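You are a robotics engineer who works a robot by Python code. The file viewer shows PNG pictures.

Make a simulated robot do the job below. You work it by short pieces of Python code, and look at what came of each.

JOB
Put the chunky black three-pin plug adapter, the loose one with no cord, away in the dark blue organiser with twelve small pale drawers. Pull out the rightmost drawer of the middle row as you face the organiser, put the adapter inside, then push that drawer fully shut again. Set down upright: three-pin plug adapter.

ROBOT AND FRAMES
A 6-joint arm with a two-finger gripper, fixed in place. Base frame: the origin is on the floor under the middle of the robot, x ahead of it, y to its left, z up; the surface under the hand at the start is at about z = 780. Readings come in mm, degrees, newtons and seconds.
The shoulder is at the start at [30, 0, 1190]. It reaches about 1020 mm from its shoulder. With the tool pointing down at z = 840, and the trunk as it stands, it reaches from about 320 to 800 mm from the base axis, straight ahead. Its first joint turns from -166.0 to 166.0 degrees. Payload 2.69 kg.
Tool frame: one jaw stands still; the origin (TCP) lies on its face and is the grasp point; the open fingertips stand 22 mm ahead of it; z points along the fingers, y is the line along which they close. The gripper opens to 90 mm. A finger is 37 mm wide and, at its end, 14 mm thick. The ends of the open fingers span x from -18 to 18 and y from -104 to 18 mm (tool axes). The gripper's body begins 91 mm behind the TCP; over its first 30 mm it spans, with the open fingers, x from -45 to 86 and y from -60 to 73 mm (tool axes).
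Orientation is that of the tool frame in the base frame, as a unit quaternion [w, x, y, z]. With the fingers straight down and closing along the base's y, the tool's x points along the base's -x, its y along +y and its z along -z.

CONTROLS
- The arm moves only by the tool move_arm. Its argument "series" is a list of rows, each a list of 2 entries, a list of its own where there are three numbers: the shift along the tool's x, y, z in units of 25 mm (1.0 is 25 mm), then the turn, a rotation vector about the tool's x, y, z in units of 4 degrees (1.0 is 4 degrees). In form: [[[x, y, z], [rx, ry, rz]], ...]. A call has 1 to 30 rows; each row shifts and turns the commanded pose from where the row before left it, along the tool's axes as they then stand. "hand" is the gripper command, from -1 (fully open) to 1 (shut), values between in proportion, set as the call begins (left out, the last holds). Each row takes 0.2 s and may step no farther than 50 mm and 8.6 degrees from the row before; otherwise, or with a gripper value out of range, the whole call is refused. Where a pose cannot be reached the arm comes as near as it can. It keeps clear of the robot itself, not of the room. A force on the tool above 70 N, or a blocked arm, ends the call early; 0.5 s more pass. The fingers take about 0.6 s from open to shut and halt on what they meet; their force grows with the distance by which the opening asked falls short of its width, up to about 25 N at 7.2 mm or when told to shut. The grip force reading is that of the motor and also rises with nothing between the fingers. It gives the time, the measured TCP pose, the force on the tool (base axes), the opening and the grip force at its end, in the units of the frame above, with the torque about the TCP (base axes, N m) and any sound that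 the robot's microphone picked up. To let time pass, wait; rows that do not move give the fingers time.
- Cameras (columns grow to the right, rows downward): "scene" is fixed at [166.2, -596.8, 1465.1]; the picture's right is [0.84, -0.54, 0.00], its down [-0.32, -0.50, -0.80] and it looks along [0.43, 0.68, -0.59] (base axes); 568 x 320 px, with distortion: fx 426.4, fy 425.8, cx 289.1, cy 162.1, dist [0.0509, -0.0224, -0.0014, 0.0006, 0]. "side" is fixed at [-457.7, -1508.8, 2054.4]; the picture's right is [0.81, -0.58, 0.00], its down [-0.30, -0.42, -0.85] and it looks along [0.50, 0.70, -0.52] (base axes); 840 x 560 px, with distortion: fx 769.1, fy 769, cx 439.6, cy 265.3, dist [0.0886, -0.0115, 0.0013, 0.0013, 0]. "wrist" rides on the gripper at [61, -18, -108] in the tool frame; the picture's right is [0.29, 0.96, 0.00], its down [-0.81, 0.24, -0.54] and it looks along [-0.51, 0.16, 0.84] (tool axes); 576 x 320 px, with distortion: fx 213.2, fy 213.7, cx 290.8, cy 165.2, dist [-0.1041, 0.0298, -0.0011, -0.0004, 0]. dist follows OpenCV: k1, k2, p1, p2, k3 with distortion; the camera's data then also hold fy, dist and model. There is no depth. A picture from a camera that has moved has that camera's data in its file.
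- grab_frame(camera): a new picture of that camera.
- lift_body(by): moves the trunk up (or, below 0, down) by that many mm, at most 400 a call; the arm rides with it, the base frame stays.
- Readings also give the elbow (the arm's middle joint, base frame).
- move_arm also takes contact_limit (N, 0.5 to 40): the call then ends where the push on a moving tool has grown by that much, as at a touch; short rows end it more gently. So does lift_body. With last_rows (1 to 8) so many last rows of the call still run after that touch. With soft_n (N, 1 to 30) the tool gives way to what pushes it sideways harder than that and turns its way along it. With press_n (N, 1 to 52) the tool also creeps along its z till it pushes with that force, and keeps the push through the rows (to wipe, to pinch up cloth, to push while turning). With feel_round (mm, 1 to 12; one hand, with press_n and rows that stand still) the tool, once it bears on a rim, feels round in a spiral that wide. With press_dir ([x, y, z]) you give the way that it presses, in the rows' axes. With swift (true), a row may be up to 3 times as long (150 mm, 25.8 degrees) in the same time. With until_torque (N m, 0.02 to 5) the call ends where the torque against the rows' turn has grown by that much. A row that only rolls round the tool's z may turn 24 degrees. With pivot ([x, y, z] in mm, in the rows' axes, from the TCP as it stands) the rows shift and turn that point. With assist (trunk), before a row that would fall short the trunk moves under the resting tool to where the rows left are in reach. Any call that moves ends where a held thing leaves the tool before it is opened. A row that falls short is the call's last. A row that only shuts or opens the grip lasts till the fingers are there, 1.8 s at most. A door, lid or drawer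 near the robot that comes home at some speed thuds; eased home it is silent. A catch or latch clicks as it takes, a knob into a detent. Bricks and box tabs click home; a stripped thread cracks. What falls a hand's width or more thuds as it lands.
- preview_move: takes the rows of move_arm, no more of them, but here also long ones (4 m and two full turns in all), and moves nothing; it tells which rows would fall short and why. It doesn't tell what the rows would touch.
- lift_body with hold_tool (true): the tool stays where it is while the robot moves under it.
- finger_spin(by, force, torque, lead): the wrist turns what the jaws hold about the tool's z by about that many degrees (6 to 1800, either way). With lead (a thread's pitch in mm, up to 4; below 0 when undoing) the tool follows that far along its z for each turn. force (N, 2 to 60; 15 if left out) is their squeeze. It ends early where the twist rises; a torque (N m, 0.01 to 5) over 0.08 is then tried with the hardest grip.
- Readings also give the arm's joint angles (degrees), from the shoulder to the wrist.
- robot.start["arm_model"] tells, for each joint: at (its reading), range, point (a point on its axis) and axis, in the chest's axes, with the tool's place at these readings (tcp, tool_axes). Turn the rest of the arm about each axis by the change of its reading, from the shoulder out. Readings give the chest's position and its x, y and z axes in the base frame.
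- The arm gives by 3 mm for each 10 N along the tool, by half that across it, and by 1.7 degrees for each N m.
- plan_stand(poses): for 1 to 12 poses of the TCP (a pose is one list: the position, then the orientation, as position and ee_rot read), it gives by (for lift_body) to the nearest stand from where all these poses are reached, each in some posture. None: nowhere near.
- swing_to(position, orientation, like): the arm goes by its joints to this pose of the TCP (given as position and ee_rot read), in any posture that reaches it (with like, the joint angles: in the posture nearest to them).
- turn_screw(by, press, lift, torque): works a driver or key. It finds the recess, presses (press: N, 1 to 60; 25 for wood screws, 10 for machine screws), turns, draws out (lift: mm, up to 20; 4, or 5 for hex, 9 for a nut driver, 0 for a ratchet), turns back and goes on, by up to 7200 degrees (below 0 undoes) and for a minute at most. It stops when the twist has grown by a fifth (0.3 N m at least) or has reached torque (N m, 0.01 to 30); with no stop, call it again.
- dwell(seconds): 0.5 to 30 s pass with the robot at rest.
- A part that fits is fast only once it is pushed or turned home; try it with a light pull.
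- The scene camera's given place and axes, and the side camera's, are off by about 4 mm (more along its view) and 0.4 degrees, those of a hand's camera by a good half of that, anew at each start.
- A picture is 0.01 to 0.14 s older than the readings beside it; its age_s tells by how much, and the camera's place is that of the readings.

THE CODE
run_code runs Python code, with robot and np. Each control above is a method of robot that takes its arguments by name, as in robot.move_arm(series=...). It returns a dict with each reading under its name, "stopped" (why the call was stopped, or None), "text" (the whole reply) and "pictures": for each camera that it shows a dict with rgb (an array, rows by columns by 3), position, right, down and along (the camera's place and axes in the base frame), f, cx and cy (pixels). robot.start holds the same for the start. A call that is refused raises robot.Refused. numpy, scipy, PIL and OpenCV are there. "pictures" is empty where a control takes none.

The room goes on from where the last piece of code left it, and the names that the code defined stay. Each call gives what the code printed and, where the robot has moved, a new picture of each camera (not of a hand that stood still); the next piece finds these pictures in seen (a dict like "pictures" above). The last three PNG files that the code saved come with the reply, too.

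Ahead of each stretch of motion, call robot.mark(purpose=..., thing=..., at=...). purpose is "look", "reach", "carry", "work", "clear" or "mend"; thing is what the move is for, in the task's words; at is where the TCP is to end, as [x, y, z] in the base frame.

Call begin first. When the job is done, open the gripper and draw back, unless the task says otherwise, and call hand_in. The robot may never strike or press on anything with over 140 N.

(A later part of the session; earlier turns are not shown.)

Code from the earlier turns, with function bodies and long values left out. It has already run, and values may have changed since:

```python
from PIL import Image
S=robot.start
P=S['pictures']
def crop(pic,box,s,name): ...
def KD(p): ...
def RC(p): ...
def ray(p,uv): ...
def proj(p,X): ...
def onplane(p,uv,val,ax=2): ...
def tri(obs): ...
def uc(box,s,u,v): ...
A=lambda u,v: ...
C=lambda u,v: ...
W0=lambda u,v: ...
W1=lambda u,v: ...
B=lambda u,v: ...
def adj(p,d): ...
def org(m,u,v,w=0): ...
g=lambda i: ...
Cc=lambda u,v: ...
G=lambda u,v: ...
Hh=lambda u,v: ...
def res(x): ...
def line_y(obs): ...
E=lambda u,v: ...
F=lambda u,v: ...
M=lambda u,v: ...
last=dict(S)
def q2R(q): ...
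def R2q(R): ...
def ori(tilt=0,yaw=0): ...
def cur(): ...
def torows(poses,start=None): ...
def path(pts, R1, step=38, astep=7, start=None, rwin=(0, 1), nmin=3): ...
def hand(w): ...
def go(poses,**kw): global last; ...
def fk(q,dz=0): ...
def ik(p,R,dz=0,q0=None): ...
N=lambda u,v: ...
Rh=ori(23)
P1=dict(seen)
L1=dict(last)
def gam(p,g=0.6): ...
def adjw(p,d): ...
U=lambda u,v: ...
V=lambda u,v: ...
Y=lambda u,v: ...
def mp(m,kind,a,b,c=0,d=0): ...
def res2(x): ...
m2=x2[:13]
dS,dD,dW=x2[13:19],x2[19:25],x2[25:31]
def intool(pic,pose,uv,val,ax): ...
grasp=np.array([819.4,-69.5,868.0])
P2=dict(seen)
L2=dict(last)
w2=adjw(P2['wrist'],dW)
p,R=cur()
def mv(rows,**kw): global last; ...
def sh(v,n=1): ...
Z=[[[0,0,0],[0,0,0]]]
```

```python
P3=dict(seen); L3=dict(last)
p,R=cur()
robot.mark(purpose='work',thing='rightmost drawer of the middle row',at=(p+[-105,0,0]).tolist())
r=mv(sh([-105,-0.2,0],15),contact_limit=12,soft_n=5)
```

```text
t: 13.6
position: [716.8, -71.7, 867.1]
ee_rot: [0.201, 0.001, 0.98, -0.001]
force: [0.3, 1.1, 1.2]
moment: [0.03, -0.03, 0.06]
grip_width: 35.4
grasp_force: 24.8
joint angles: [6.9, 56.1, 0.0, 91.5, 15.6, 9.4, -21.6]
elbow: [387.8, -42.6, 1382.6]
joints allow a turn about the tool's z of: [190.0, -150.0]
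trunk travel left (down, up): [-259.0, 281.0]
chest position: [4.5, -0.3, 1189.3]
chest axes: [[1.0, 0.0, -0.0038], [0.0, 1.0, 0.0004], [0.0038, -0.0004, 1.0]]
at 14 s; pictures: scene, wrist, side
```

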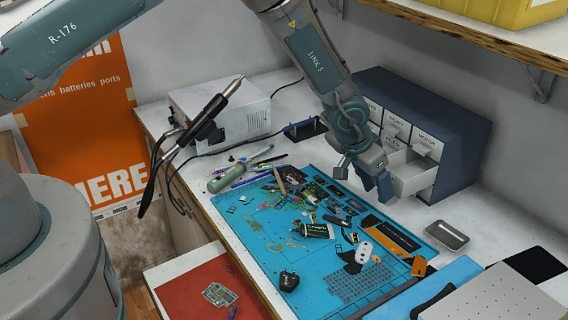

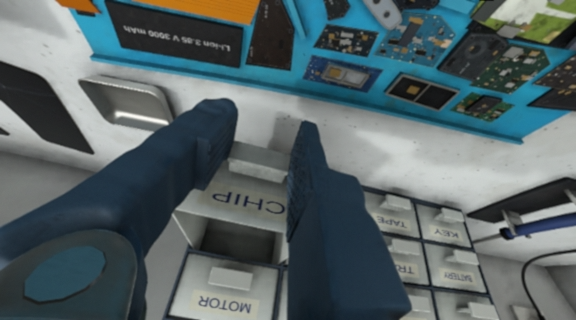

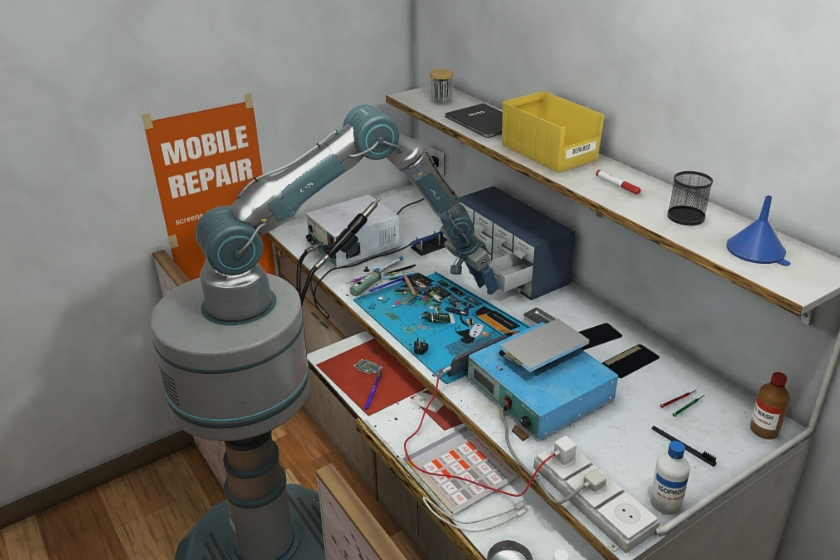

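```python
P4=dict(seen); L4=dict(last)
from PIL import ImageDraw
def pose(L): return np.array(L['position'],float),q2R(L['ee_rot'])
def over(pic,cam,box,s,name,polys,g=0.7):
    im=Image.fromarray(gam(pic,g)).crop(box); im=im.resize((im.width*s,im.height*s),Image.BICUBIC); d=ImageDraw.Draw(im)
    for col,pts in polys:
        uv=(proj(cam,pts)+.5-box[:2])*s-.5
        if len(uv)==1: d.ellipse([uv[0,0]-3,uv[0,1]-3,uv[0,0]+3,uv[0,1]+3],outline=col)
        else: d.line([tuple(x) for x in uv],fill=col,width=1)
    if name: im.save(name)
    return im
sc,sd=adj(P['scene'],dS),adj(P['side'],dD)
def fpoly(L):
    p,R=pose(L); w=L['grip_width']
    return [('red',p+R.apply([[18,0,-40],[18,0,22],[-18,0,22],[-18,0,-40]])),('yellow',p+R.apply([[18,-w,0],[18,-w,22],[18,-w-14,22],[-18,-w-14,22],[-18,-w-14,0]]))]
a=over(P['scene'],sc,(228,0,298,70),10,None,fpoly(S)); b=over(P1['scene'],sc,(360,135,430,205),10,None,fpoly(L1))
im=Image.new('RGB',(1400,700)); im.paste(a,(0,0)); im.paste(b,(700,0)); im.save('a.png')
over(P4['scene'],sc,(340,125,450,215),11,'b.png',fpoly(L4))
over(P4['wrist'],adjw(P4['wrist'],dW),(140,80,350,290),5,'c.png',fpoly(L4))
```

```text
at 14 s; pictures: a.png, b.png, c.png
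```

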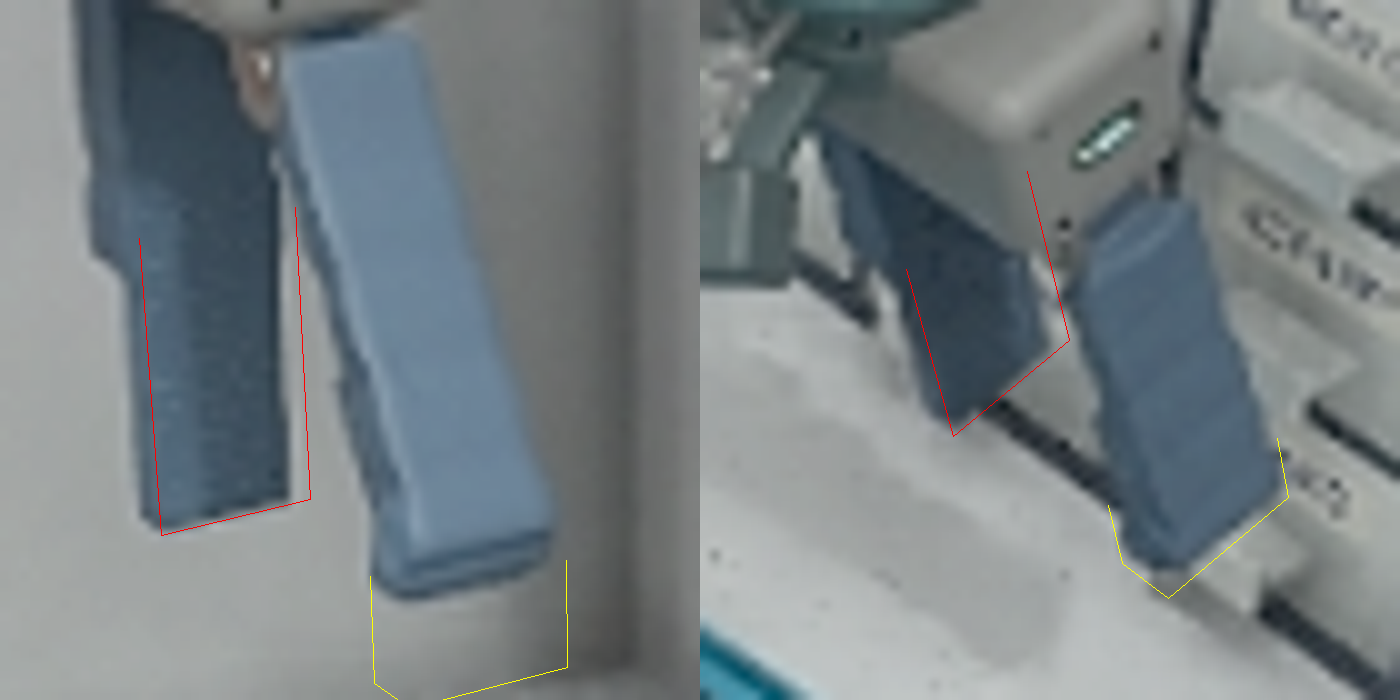

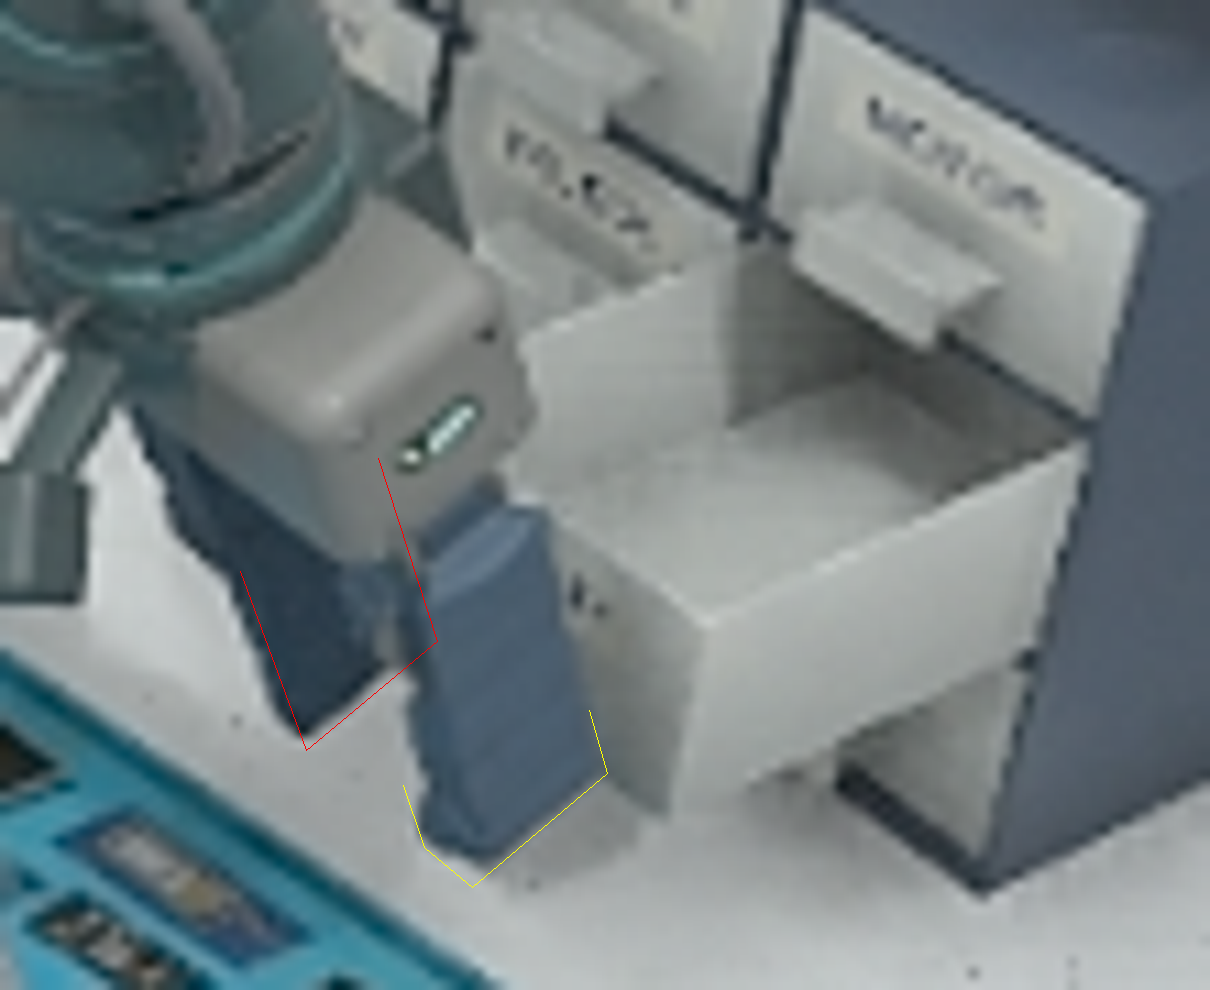

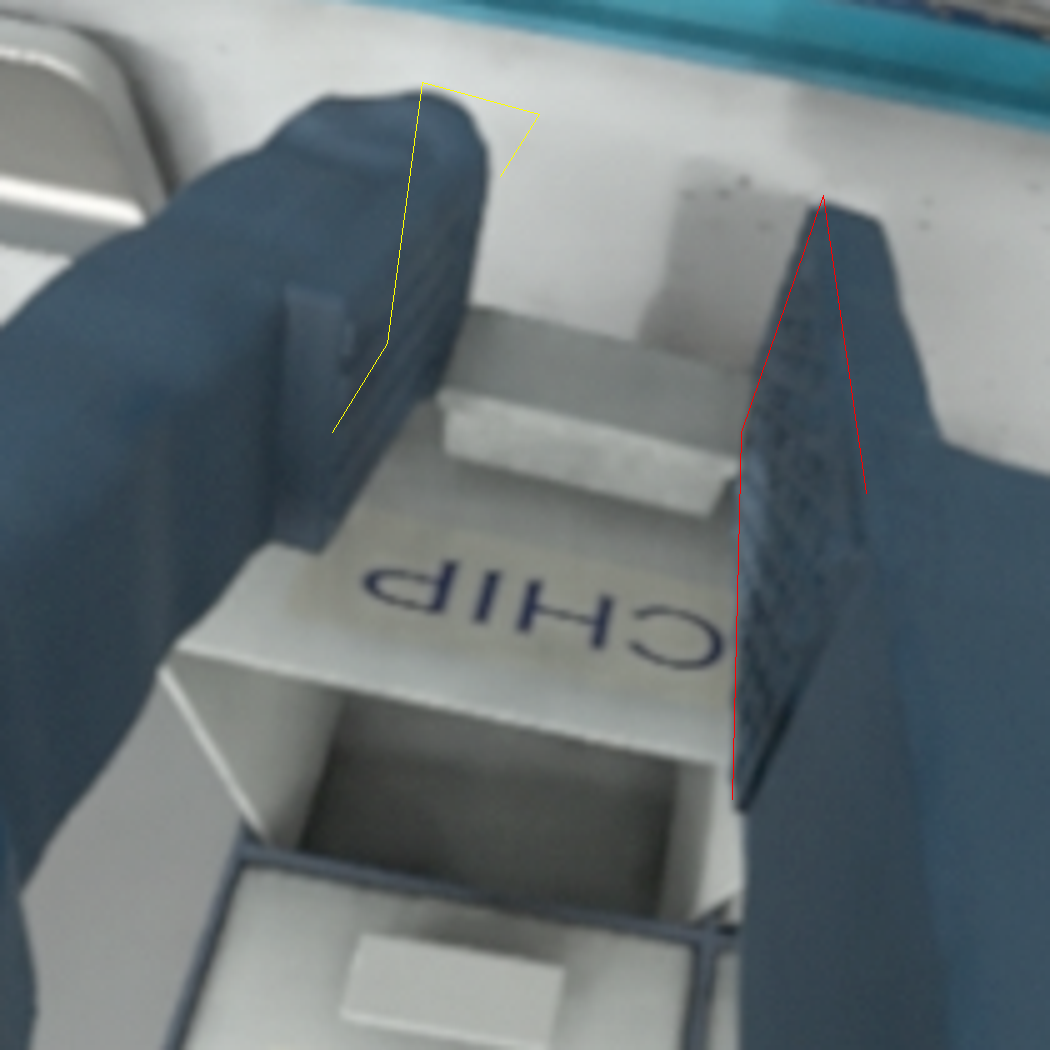

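```python
w2=adjw(P2['wrist'],dW); w4=adjw(P4['wrist'],dW)
U2=lambda u,v: uc((130,60),5,u,v); U4=lambda u,v: uc((140,80),5,u,v); S4=lambda u,v: uc((340,125),11,u,v)
for xx in (16,18.5):
    print(xx,'fixed',[intool(w2,pose(L2),U2(*uv),xx,0)[1:].tolist() for uv in [(864,305),(930,317),(992,538),(1132,580),(1170,690)]],intool(w2,pose(L2),(411,308),xx,0))
    print(xx,'moving',[intool(w4,pose(L4),U4(*uv),xx,0)[1:].tolist() for uv in [(487,160),(460,108),(420,92),(325,98),(262,150),(215,170),(140,228),(60,268),(0,330),(345,295),(288,287)]])
print('drawer corner',tri([(sc,S4(708,625)),(w4,U4(165,648))]))
print([onplane(sc,S4(*uv),-134.5,1).round(1) for uv in [(708,625),(668,822),(1085,440),(1025,650)]])
print([onplane(sc,S4(*uv),-47,1).round(1) for uv in [(735,245),(535,332),(728,425),(868,372)]])
```

```text
16 fixed [[-0.5, 19.8], [8.4, 22.4], [8.8, -28.3], [21.8, -29.2], [20.9, -43.9]] [ 16.   21.7 -82.8]
16 moving [[-38.4, 8.6], [-44.8, 22.6], [-50.1, 24.4], [-58.0, 14.0], [-57.8, -4.1], [-59.3, -11.1], [-59.4, -25.1], [-61.0, -33.8], [-60.0, -43.1], [-41.9, -27.3], [-46.1, -28.3]]
18.5 fixed [[-1.6, 12.5], [6.7, 15.0], [7.1, -32.7], [19.3, -33.6], [18.5, -47.4]] [ 18.5  19.2 -84. ]
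18.5 moving [[-37.3, 2.2], [-43.4, 15.4], [-48.4, 17.0], [-55.8, 7.3], [-55.7, -9.8], [-57.1, -16.4], [-57.2, -29.5], [-58.7, -37.8], [-57.7, -46.5], [-40.6, -31.7], [-44.6, -32.6]]
drawer corner (array([ 747.3, -133.7,  898.6]), [array([ 0. , -0.2]), array([-0.2, -0.9])])
[array([ 746.4, -134.5,  899. ]), array([ 746.2, -134.5,  849. ]), array([ 848.4, -134.5,  901.8]), array([ 846.3, -134.5,  848.7])]
[array([840.2, -47. , 902.1]), array([783.7, -47. , 901.3]), array([849.4, -47. , 850.9]), array([892.7, -47. , 848.2])]
at 14 s; pictures: none, as the robot has not moved
```

```python
p,R=cur()
Ra=ori(0,-52.4); ya=Ra.apply([0,1,0])
hov=np.array([458,-139,858.])+5*ya
pv=robot.preview_move(series=torows(path([p+[-90,0,5],[500,-130,935],hov],Ra,rwin=(0.1,0.95))))['text']; print(pv)
if pv.startswith('every'):
    robot.mark(purpose='clear',thing='rightmost drawer of the middle row',at=(p+[0,2,0]).tolist())
    r=mv(Z+sh([0,2,0]),hand=hand(50))
    p,R=cur()
    robot.mark(purpose='reach',thing='three-pin plug adapter',at=[458,-139,807])
    r=go(path([p+[-90,0,5],[500,-130,935],hov],Ra,rwin=(0.1,0.95)))
```

```text
every row is in reach
t: 14.8
position: [715.8, -71.1, 865.7]
ee_rot: [0.201, 0.002, 0.98, -0.001]
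force: [0.8, 0.0, 0.1]
moment: [-0.05, 0.01, -0.01]
grip_width: 50.4
grasp_force: 0.1
joint angles: [6.7, 56.1, 0.0, 91.6, 15.2, 9.3, -21.0]
elbow: [388.1, -41.5, 1384.4]
joints allow a turn about the tool's z of: [190.0, -150.0]
trunk travel left (down, up): [-259.0, 281.0]
chest position: [4.7, -0.2, 1189.3]
chest axes: [[1.0, -0.0001, -0.0039], [0.0001, 1.0, 0.0003], [0.0039, -0.0003, 1.0]]
t: 17.9
position: [461.6, -137.0, 858.4]
ee_rot: [0.003, 0.443, 0.897, -0.002]
force: [-0.4, 0.4, 0.3]
moment: [0.0, 0.02, 0.02]
grip_width: 50.4
grasp_force: 0.0
joint angles: [17.4, 44.7, 0.0, 120.4, -0.8, 14.3, 35.8]
elbow: [328.4, -93.8, 1451.5]
joints allow a turn about the tool's z of: [130.0, -210.0]
trunk travel left (down, up): [-259.0, 281.0]
chest position: [3.4, -2.5, 1189.8]
chest axes: [[1.0, 0.0, -0.003], [0.0, 1.0, 0.0009], [0.003, -0.0009, 1.0]]
at 18 s; pictures: scene, wrist, side
```

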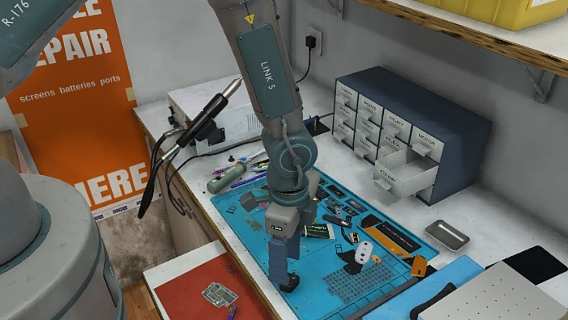

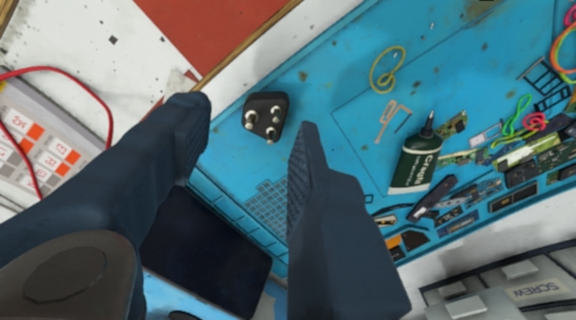

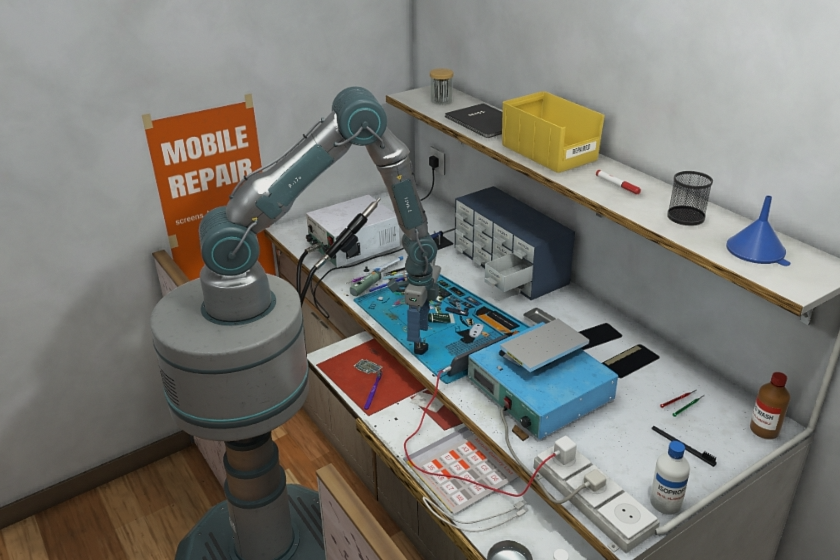

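```python
P5=dict(seen); L5=dict(last); w5=adjw(P5['wrist'],dW)
crop(gam(P5['wrist'],0.65),(225,78,305,158),12,'a.png')
crop(P5['wrist'],(310,30,450,210),6,'b.png')
crop(gam(P5['scene'],0.8),(360,130,450,210),11,'c.png')
```

```text
at 18 s; pictures: a.png, b.png, c.png
```

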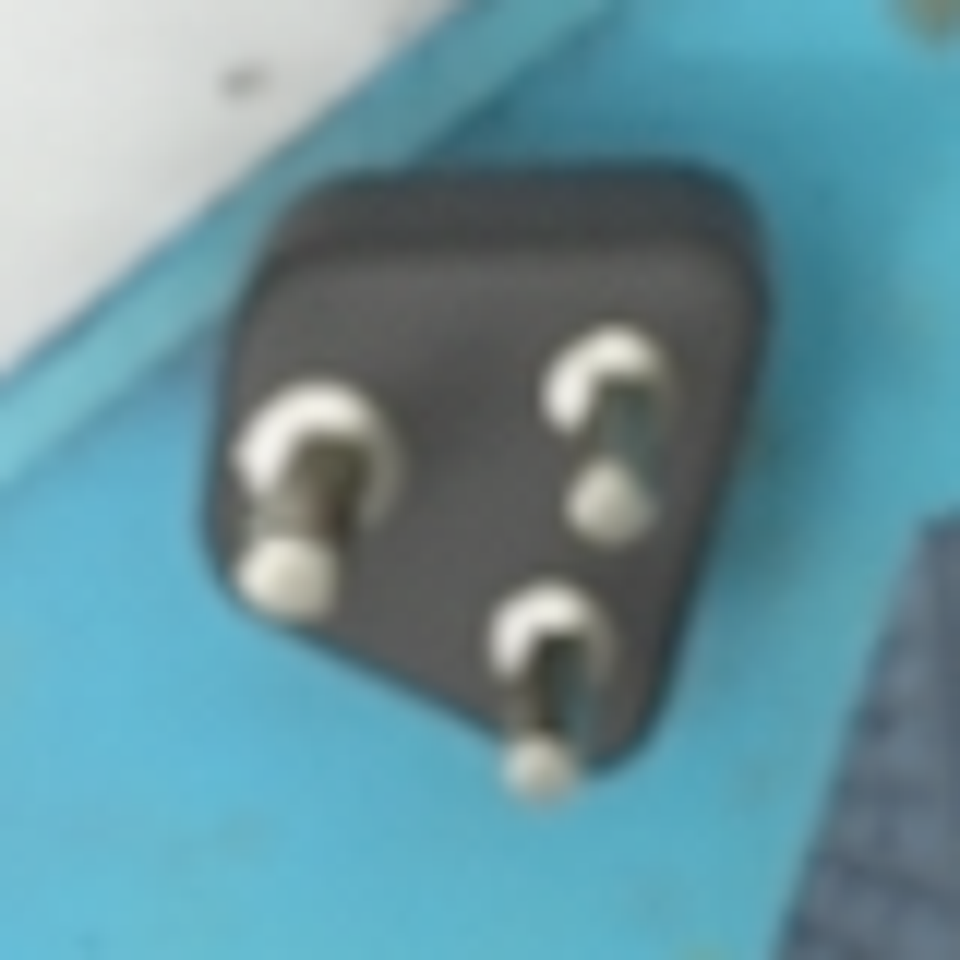

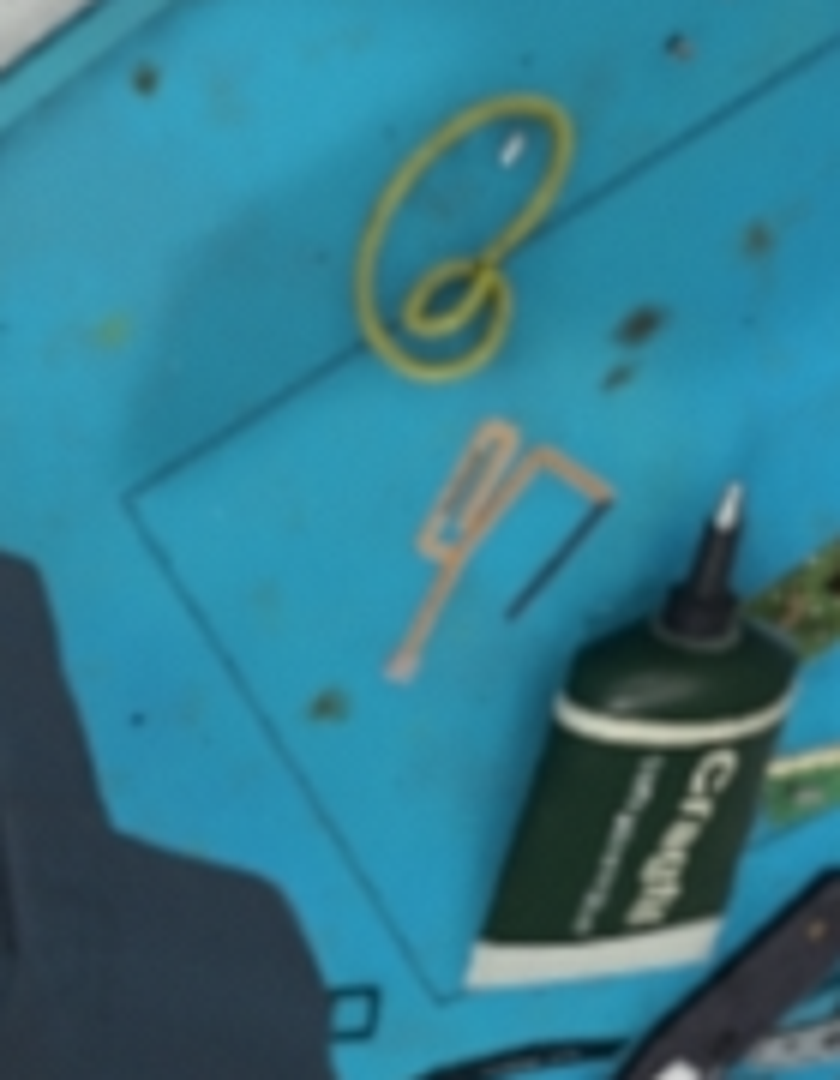

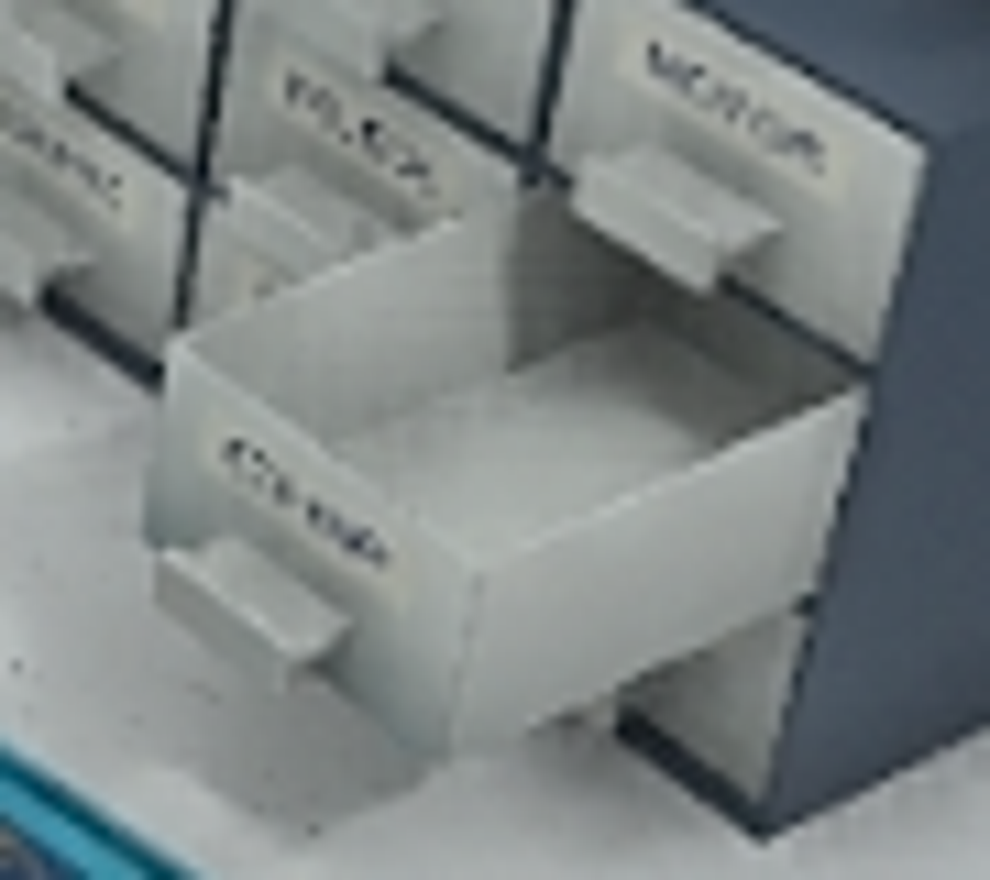

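```python
U5=lambda u,v: uc((225,78),12,u,v); V5=lambda u,v: uc((310,30),6,u,v); S5=lambda u,v: uc((360,130),11,u,v)
for n,a,b in [('mat corner',B(415,338),V5(124,497)),('mat c2',B(870,104),V5(441,1002)),('spot',B(576,209),V5(326,705)),('spot2',B(142,334),V5(145,80)),('spot3',B(304,78),V5(640,325))]: print(n,tri([(sc,a),(w5,b)]))
for n,a,b in [('E base',E(372,548),U5(320,462)),('1 base',E(338,325),U5(610,390)),('2 base',E(560,402),U5(552,640)),('E tip',E(380,375),U5(286,576)),('1 tip',E(342,180),U5(606,505)),('2 tip',E(575,235),U5(540,768)),('table spot',B(265,638),U5(243,82))]: print(n,tri([(sc,a),(w5,b)]))
p5,R5=pose(L5)
for z in (800,803):
    print(z,[R5.inv().apply(onplane(w5,U5(*uv),z)-p5).round(1)[:2].tolist() for uv in [(772,320),(665,715),(232,330),(198,520),(700,240),(600,775),(320,462),(610,390),(552,640)]])
print([onplane(sc,S5(*uv),900.5).round(1) for uv in [(172,345),(480,570),(865,385),(515,190)]])
```

```text
mat corner (array([ 480. , -108.4,  782. ]), [array([-0.4,  0.3]), array([0.5, 1.1])])
mat c2 (array([ 598. , -107.9,  782.7]), [array([-0. ,  0.2]), array([0.3, 0.2])])
spot (array([526.9, -99. , 783.7]), [array([-0.1,  0.2]), array([0.3, 0.5])])
spot2 (array([433.7, -78.4, 783.8]), [array([-0.1,  0. ]), array([0.1, 0.5])])
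spot3 (array([498.2, -36.6, 784.5]), [array([-0.1,  0.1]), array([0.2, 0.4])])
E base (array([ 437.2, -158. ,  804.8]), [array([-0.,  0.]), array([0.1, 0.1])])
1 base (array([ 444.9, -140.1,  805.4]), [array([-0.3,  0.2]), array([0.4, 0.9])])
2 base (array([ 456. , -153.9,  804.1]), [array([-0.1,  0.1]), array([0.1, 0.3])])
E tip (array([ 438.2, -157.5,  822.9]), [array([-0.1,  0.1]), array([0.1, 0.3])])
1 tip (array([ 446. , -140.2,  821.5]), [array([-0.,  0.]), array([0.1, 0.1])])
2 tip (array([ 457.2, -153.8,  821.7]), [array([-0.2,  0.1]), array([0.3, 0.5])])
table spot (array([ 417.8, -153.1,  781.1]), [array([-0.2,  0.1]), array([0.1, 0.4])])
800 [[14.3, -6.6], [-14.4, -5.9], [3.9, -39.8], [-9.5, -39.6], [17.9, -12.4], [-20.2, -9.1], [-3.3, -32.5], [6.9, -15.4], [-11.2, -14.8]]
803 [[15.1, -6.8], [-13.1, -6.1], [4.9, -39.4], [-8.2, -39.2], [18.7, -12.5], [-18.7, -9.2], [-2.1, -32.3], [7.9, -15.4], [-9.9, -14.8]]
[array([743.6, -48.3, 900.5]), array([ 743.5, -134.9,  900.5]), array([ 850. , -133.4,  900.5]), array([842.1, -45.5, 900.5])]
at 18 s; pictures: none, as the robot has not moved
```

```python
p,R=cur()
Ra=ori(0,-53.2)
gp=p+R.apply([-1.3,-5.0,0]); gp[2]=808.5
c1=p+R.apply([-1.3,-1.5,0]); c1[2]=815
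print(gp)
robot.mark(purpose='reach',thing='three-pin plug adapter',at=gp.round(1).tolist())
r=go(path([c1,gp],Ra,step=12),contact_limit=6)
P6=dict(r['pictures']); L6=dict(last)
crop(gam(P6['wrist'],0.65),(170,70,340,220),6,'a.png')
```

```text
[ 458.4198614  -141.07142779  808.5       ]
t: 20.4
position: [459.5, -140.9, 809.1]
ee_rot: [-0.002, 0.445, 0.895, -0.001]
force: [0.8, 0.4, 0.4]
moment: [-0.04, 0.01, 0.01]
grip_width: 50.4
grasp_force: 0.0
joint angles: [18.1, 51.7, 0.0, 118.0, -0.3, 10.4, 35.2]
elbow: [356.6, -103.5, 1409.3]
joints allow a turn about the tool's z of: [140.0, -210.0]
trunk travel left (down, up): [-259.0, 281.0]
chest position: [3.6, -2.5, 1189.8]
chest axes: [[1.0, 0.0, -0.0032], [0.0, 1.0, 0.0009], [0.0032, -0.0009, 1.0]]
Traceback (most recent call last):
  File "code24", line 10, in <module>
    crop(gam(P6['wrist'],0.65),(170,70,340,220),6,'a.png')
             ~~^^^^^^^^^
KeyError: 'wrist'
at 20 s; pictures: scene, wrist, side
```

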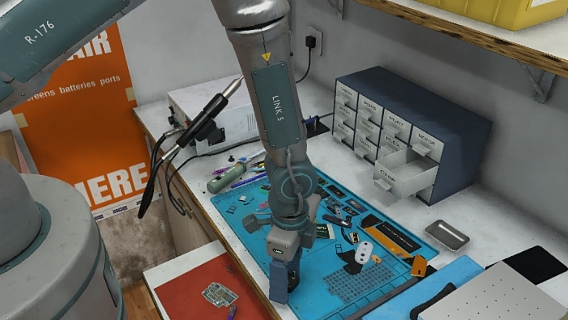

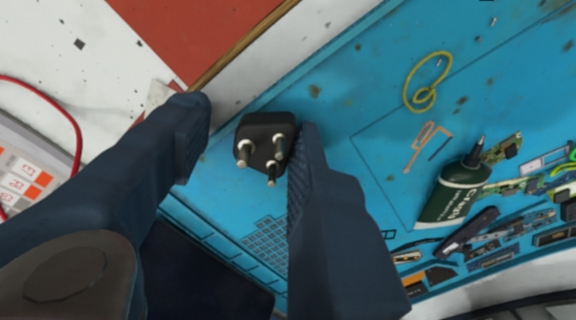

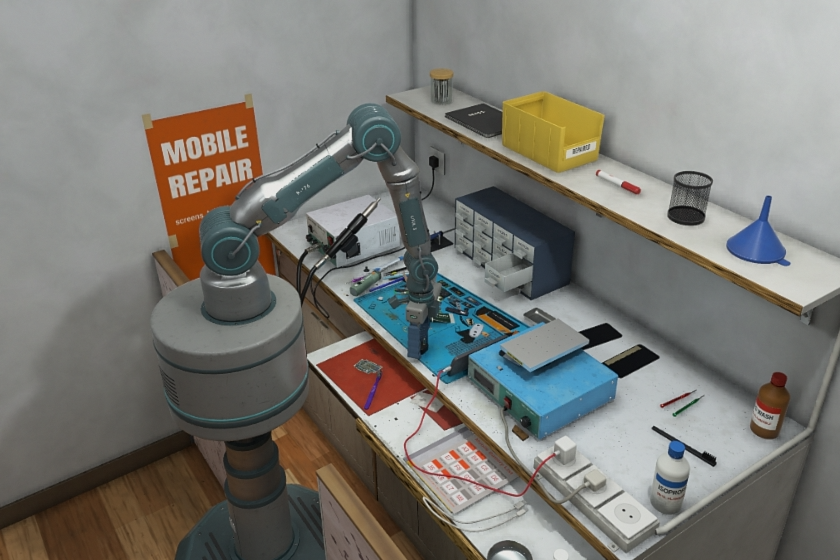

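```python
P6=dict(seen); L6=dict(last)
r=mv(Z*2,hand=1)
g=robot.grab_frame(camera='wrist'); print(g.keys())
w7=g['pictures']['wrist']; L7=dict(last)
crop(gam(P6['wrist'],0.65),(190,80,330,210),7,'a.png')
crop(gam(w7,0.65),(190,80,330,210),7,'b.png')
```

```text
t: 21.3
position: [459.9, -140.6, 808.9]
ee_rot: [-0.003, 0.446, 0.895, -0.001]
force: [0.1, -0.5, 0.3]
mean force: [-0.01, -0.21, 0.42]
moment: [-0.02, -0.02, 0.0]
grip_width: 32.7
grasp_force: 25.3
joint angles: [18.0, 51.7, 0.0, 117.8, -0.2, 10.7, 35.2]
elbow: [355.6, -108.3, 1412.7]
joints allow a turn about the tool's z of: [140.0, -210.0]
trunk travel left (down, up): [-259.0, 281.0]
chest position: [3.4, -2.5, 1189.8]
chest axes: [[1.0, 0.0, -0.003], [0.0, 1.0, 0.0009], [0.003, -0.0009, 1.0]]
dict_keys(['stopped', 'text', 'taken', 'pictures'])
at 21 s; pictures: scene, wrist, side, a.png, b.png
```

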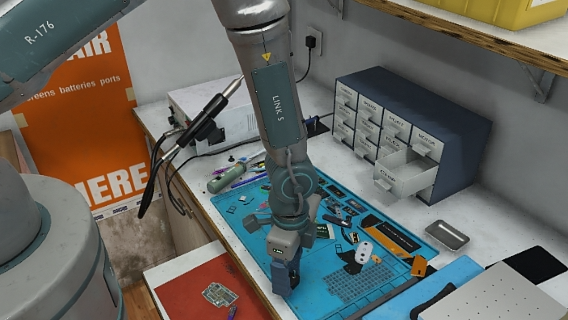

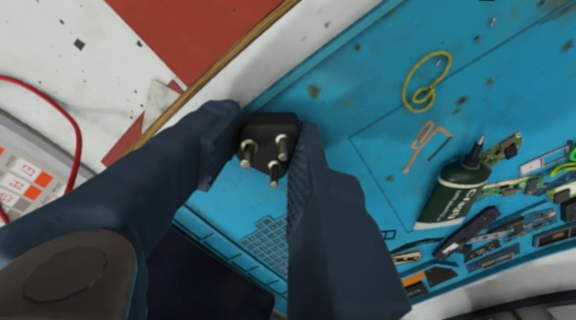

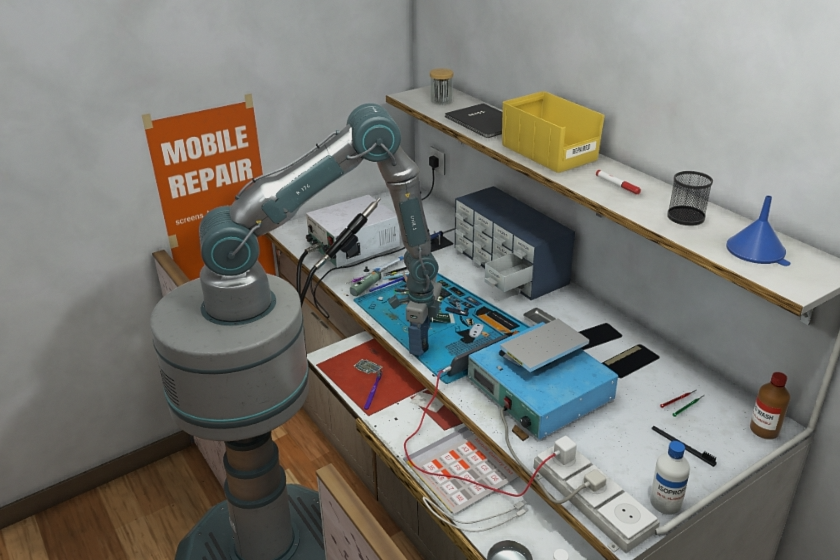

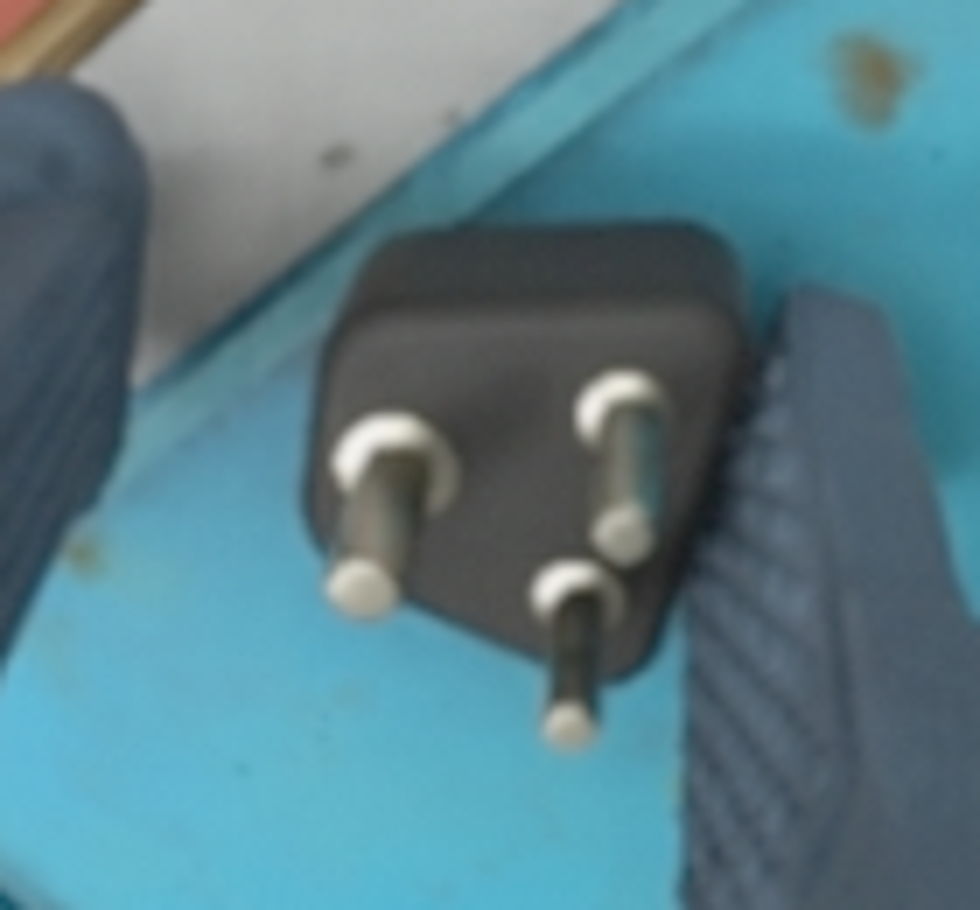

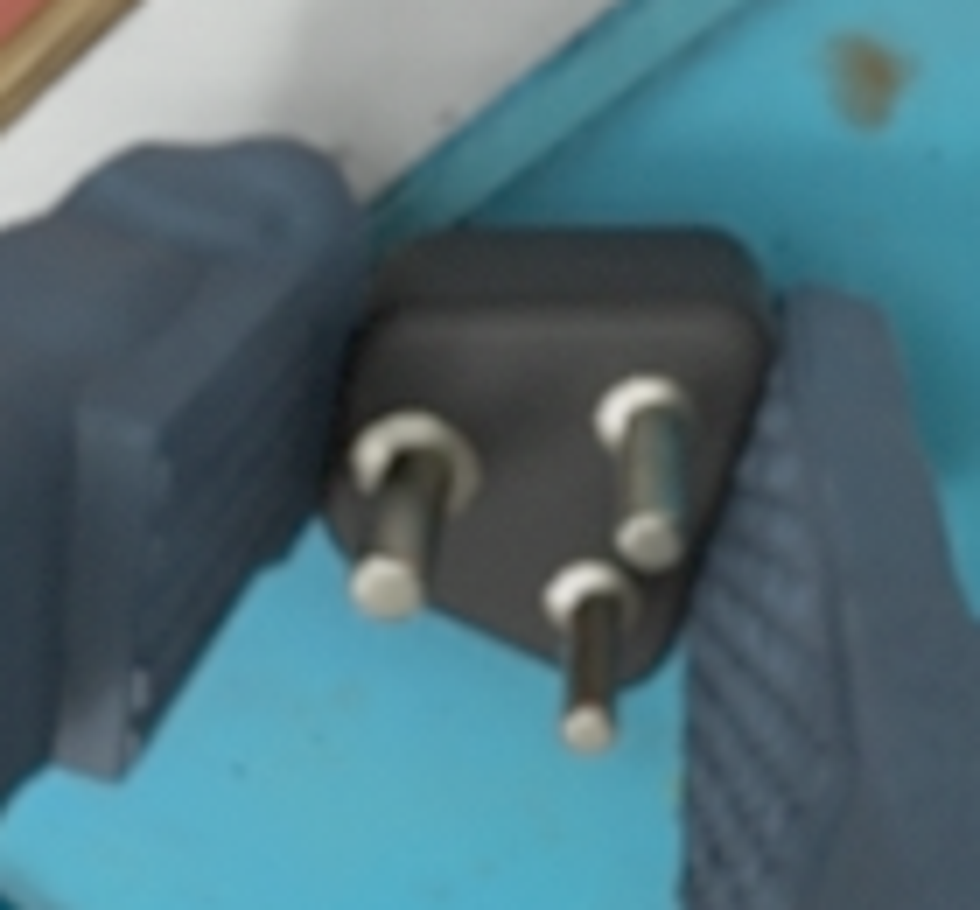

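```python
p,R=cur()
hv=np.array([780,-70,942.])
ps=path([p+[0,0,150],[640,-80,972],hv],ori(13),rwin=(0.08,0.85),step=34)
for pp,RR in ps:
    wv=pp+RR.apply([0,0,-238]); print(pp.round(),(pp+RR.apply([0,-16,26])).round(),round(np.hypot(wv[0]-792,max(0,1203-wv[2]))),ik(pp,RR)[0][[4,5]])
pv=robot.preview_move(series=torows(ps+[(np.array([783,-70,905.]),ori(6)),(np.array([784,-70,875.]),ori(0))]))['text']; print(pv)
if pv.startswith('every'):
    robot.mark(purpose='carry',thing='three-pin plug adapter',at=[783,-70,876])
    r=go(ps)
```

```text
[ 460. -141.  819.] [ 447. -150.  793.] 361 [-0.3 11.9]
[ 462. -140.  833.] [ 449. -150.  807.] 354 [-0.3 13.4]
[ 465. -139.  851.] [ 453. -149.  825.] 346 [-0.5 14.9]
[ 474. -136.  873.] [ 462. -147.  847.] 335 [-0.8 16.4]
[ 488. -132.  895.] [ 478. -144.  868.] 320 [-1.  18.4]
[ 509. -125.  915.] [ 501. -139.  888.] 301 [-1.  20.8]
[ 535. -118.  931.] [ 529. -132.  904.] 279 [-0.9 23.1]
[ 565. -110.  942.] [ 561. -125.  916.] 254 [-0.6 25.2]
[ 597. -102.  950.] [ 595. -117.  924.] 228 [-0.2 27.1]
[629. -94. 954.] [ 629. -110.  928.] 201 [ 0.3 28.8]
[660. -87. 955.] [ 662. -104.  929.] 176 [ 1.  30.3]
[689. -82. 954.] [693. -98. 929.] 152 [ 1.8 31.9]
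[715. -78. 952.] [721. -94. 927.] 131 [ 2.7 33.4]
[738. -74. 949.] [744. -90. 924.] 110 [ 2.5 35.9]
[756. -72. 947.] [762. -88. 921.] 92 [ 2.2 38.3]
[771. -71. 944.] [776. -87. 919.] 80 [ 2.1 40.3]
[780. -70. 942.] [786. -86. 917.] 72 [ 2.  41.7]
every row is in reach
t: 25.2
position: [778.4, -67.9, 942.8]
ee_rot: [0.114, 0.0, 0.993, -0.001]
force: [-0.3, -0.6, 1.1]
moment: [0.02, -0.01, -0.01]
grip_width: 32.7
grasp_force: 25.0
joint angles: [5.6, 58.5, 0.0, 67.7, 1.6, 40.3, -6.7]
elbow: [395.3, -34.6, 1368.0]
joints allow a turn about the tool's z of: [180.0, -160.0]
trunk travel left (down, up): [-259.0, 281.0]
chest position: [5.0, -0.3, 1188.6]
chest axes: [[1.0, 0.0, -0.0042], [0.0, 1.0, 0.0004], [0.0042, -0.0004, 1.0]]
at 25 s; pictures: scene, wrist, side
```

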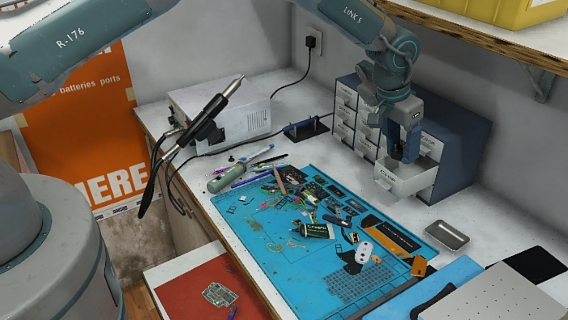

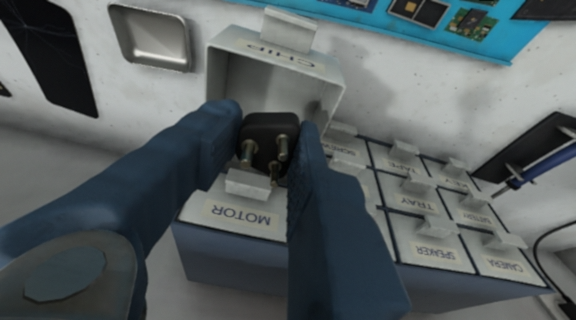

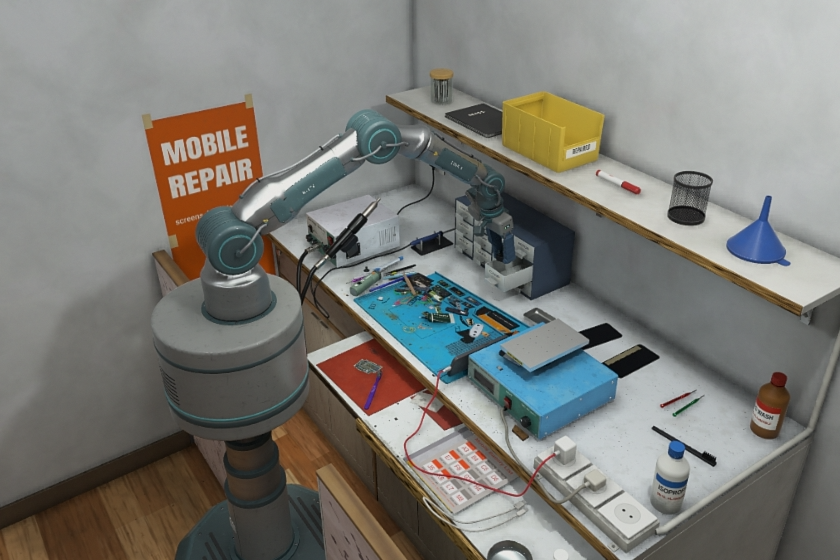

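```python
P8=dict(seen); L8=dict(last); w8=adjw(P8['wrist'],dW)
rim=[[850,-48,900.5],[745,-48,900.5],[745,-133,900.5],[850,-133,900.5]]
over(P8['wrist'],w8,(170,0,370,220),5,'a.png',[('red',np.array(rim)),('lime',np.array([mp(m2,'h',0,2,c,d) for c,d in [(-1,-1),(1,-1),(1,1),(-1,1),(-1,-1)]]))])
p,R=cur()
over(P8['scene'],sc,(350,85,460,205),9,'b.png',[('red',np.array(rim)),('yellow',p+R.apply([[16.5,0,22],[16.5,9,22],[16.5,9,-29],[16.5,22,-29],[16.5,22,-80]])),('yellow',p+R.apply([[16.5,-57,-40],[16.5,-55,14],[-16.5,-55,14],[-16.5,-57,-40]]))])
```

```text
at 25 s; pictures: a.png, b.png
```

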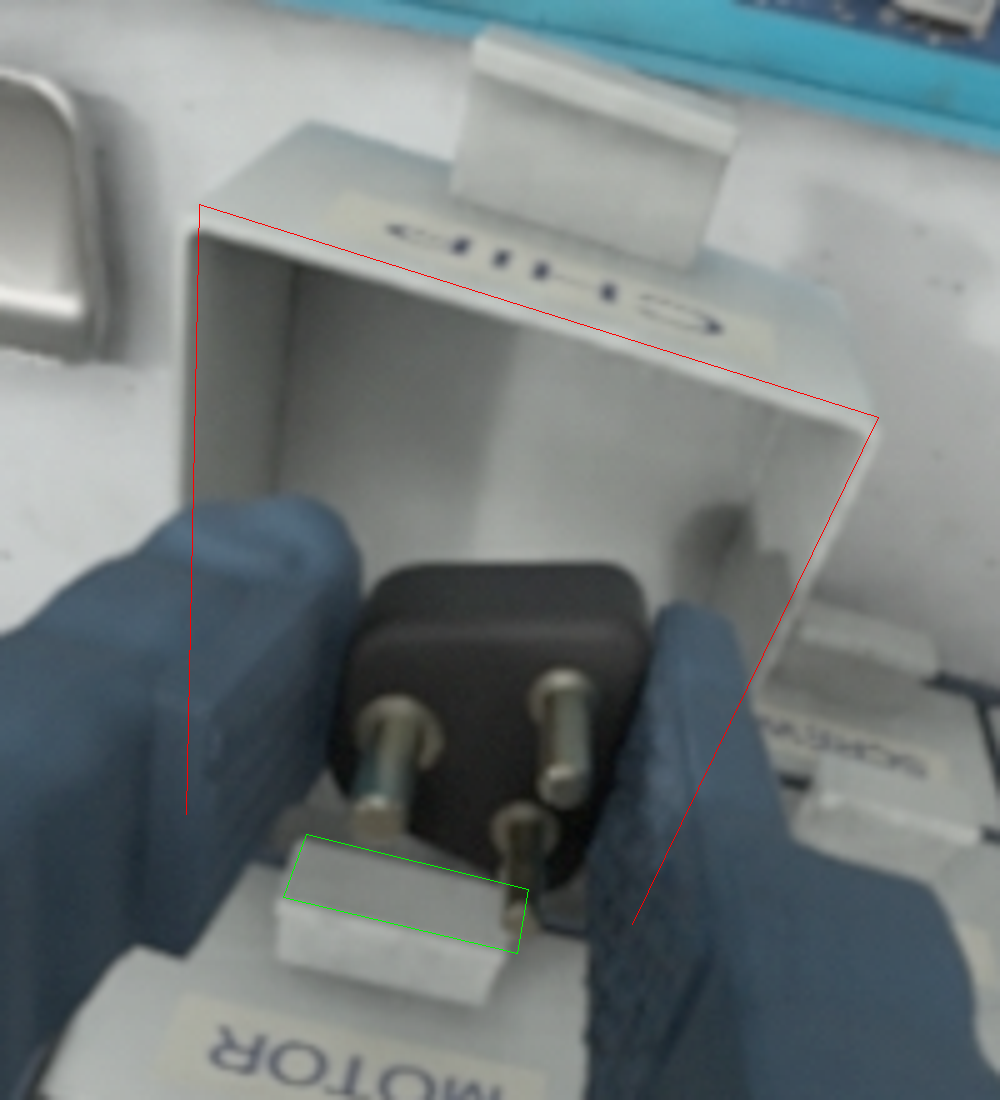

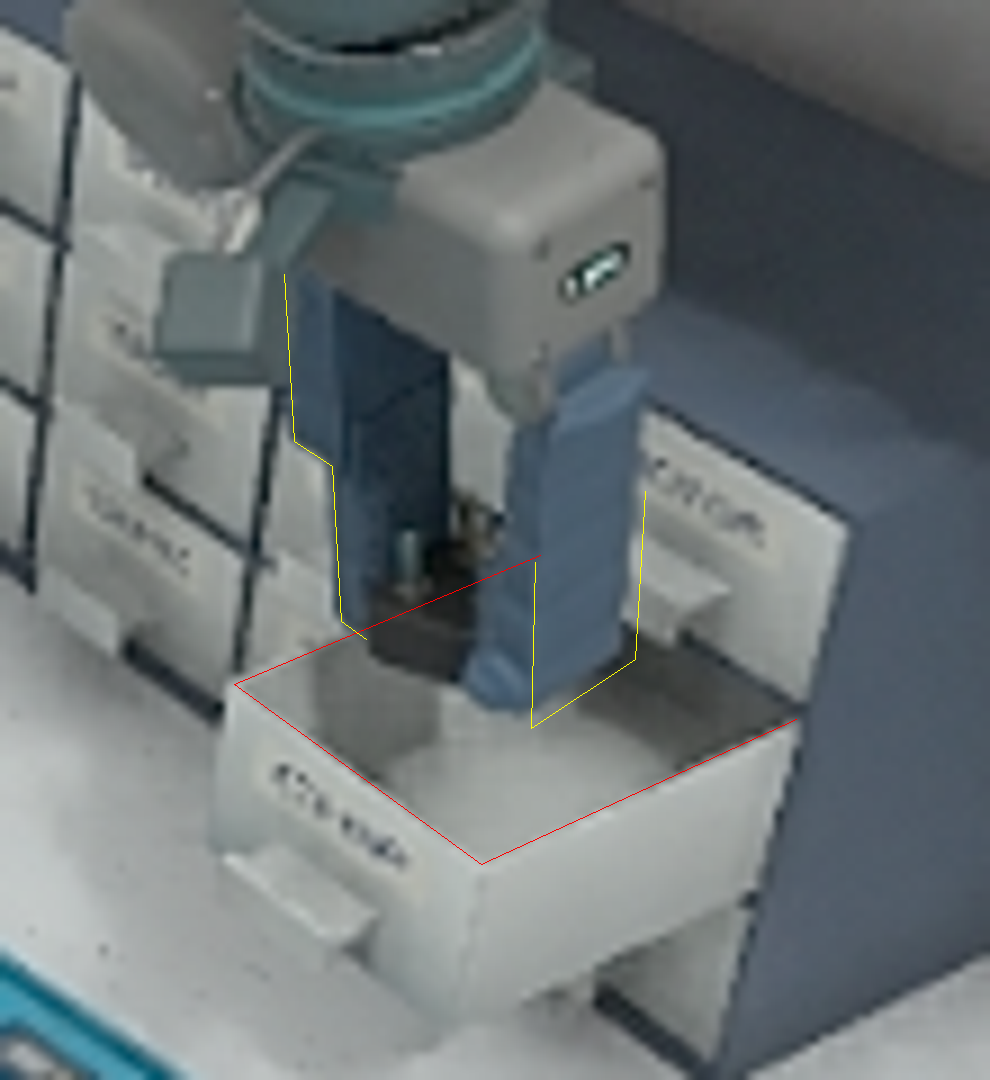

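```python
ps=path([[779,-70,915],[780,-70,885]],ori(0),step=12,astep=3)
ps+=[(np.array([780,-70,z],float),ori(0)) for z in (881,878,876,874,872)]
robot.mark(purpose='carry',thing='three-pin plug adapter',at=[780,-70,875])
r=go(ps,contact_limit=3.5)
```

```text
t: 29.2
position: [780.5, -71.7, 876.4]
ee_rot: [0.001, 0.001, 1.0, -0.001]
force: [-0.3, -0.6, 0.0]
moment: [0.05, -0.01, 0.06]
grip_width: 32.7
grasp_force: 25.4
joint angles: [5.4, 74.2, 0.0, 44.3, 0.1, 61.2, -5.4]
elbow: [430.1, -37.3, 1264.3]
joints allow a turn about the tool's z of: [170.0, -160.0]
trunk travel left (down, up): [-259.0, 281.0]
chest position: [5.4, -0.4, 1188.6]
chest axes: [[1.0, 0.0, -0.0045], [0.0, 1.0, 0.0004], [0.0045, -0.0004, 1.0]]
stopped in row 12: the force on the tool changed by as much as was asked; the commanded pose now lies on the row's line, as far along as the tool got
at 29 s; pictures: scene, wrist, side
```

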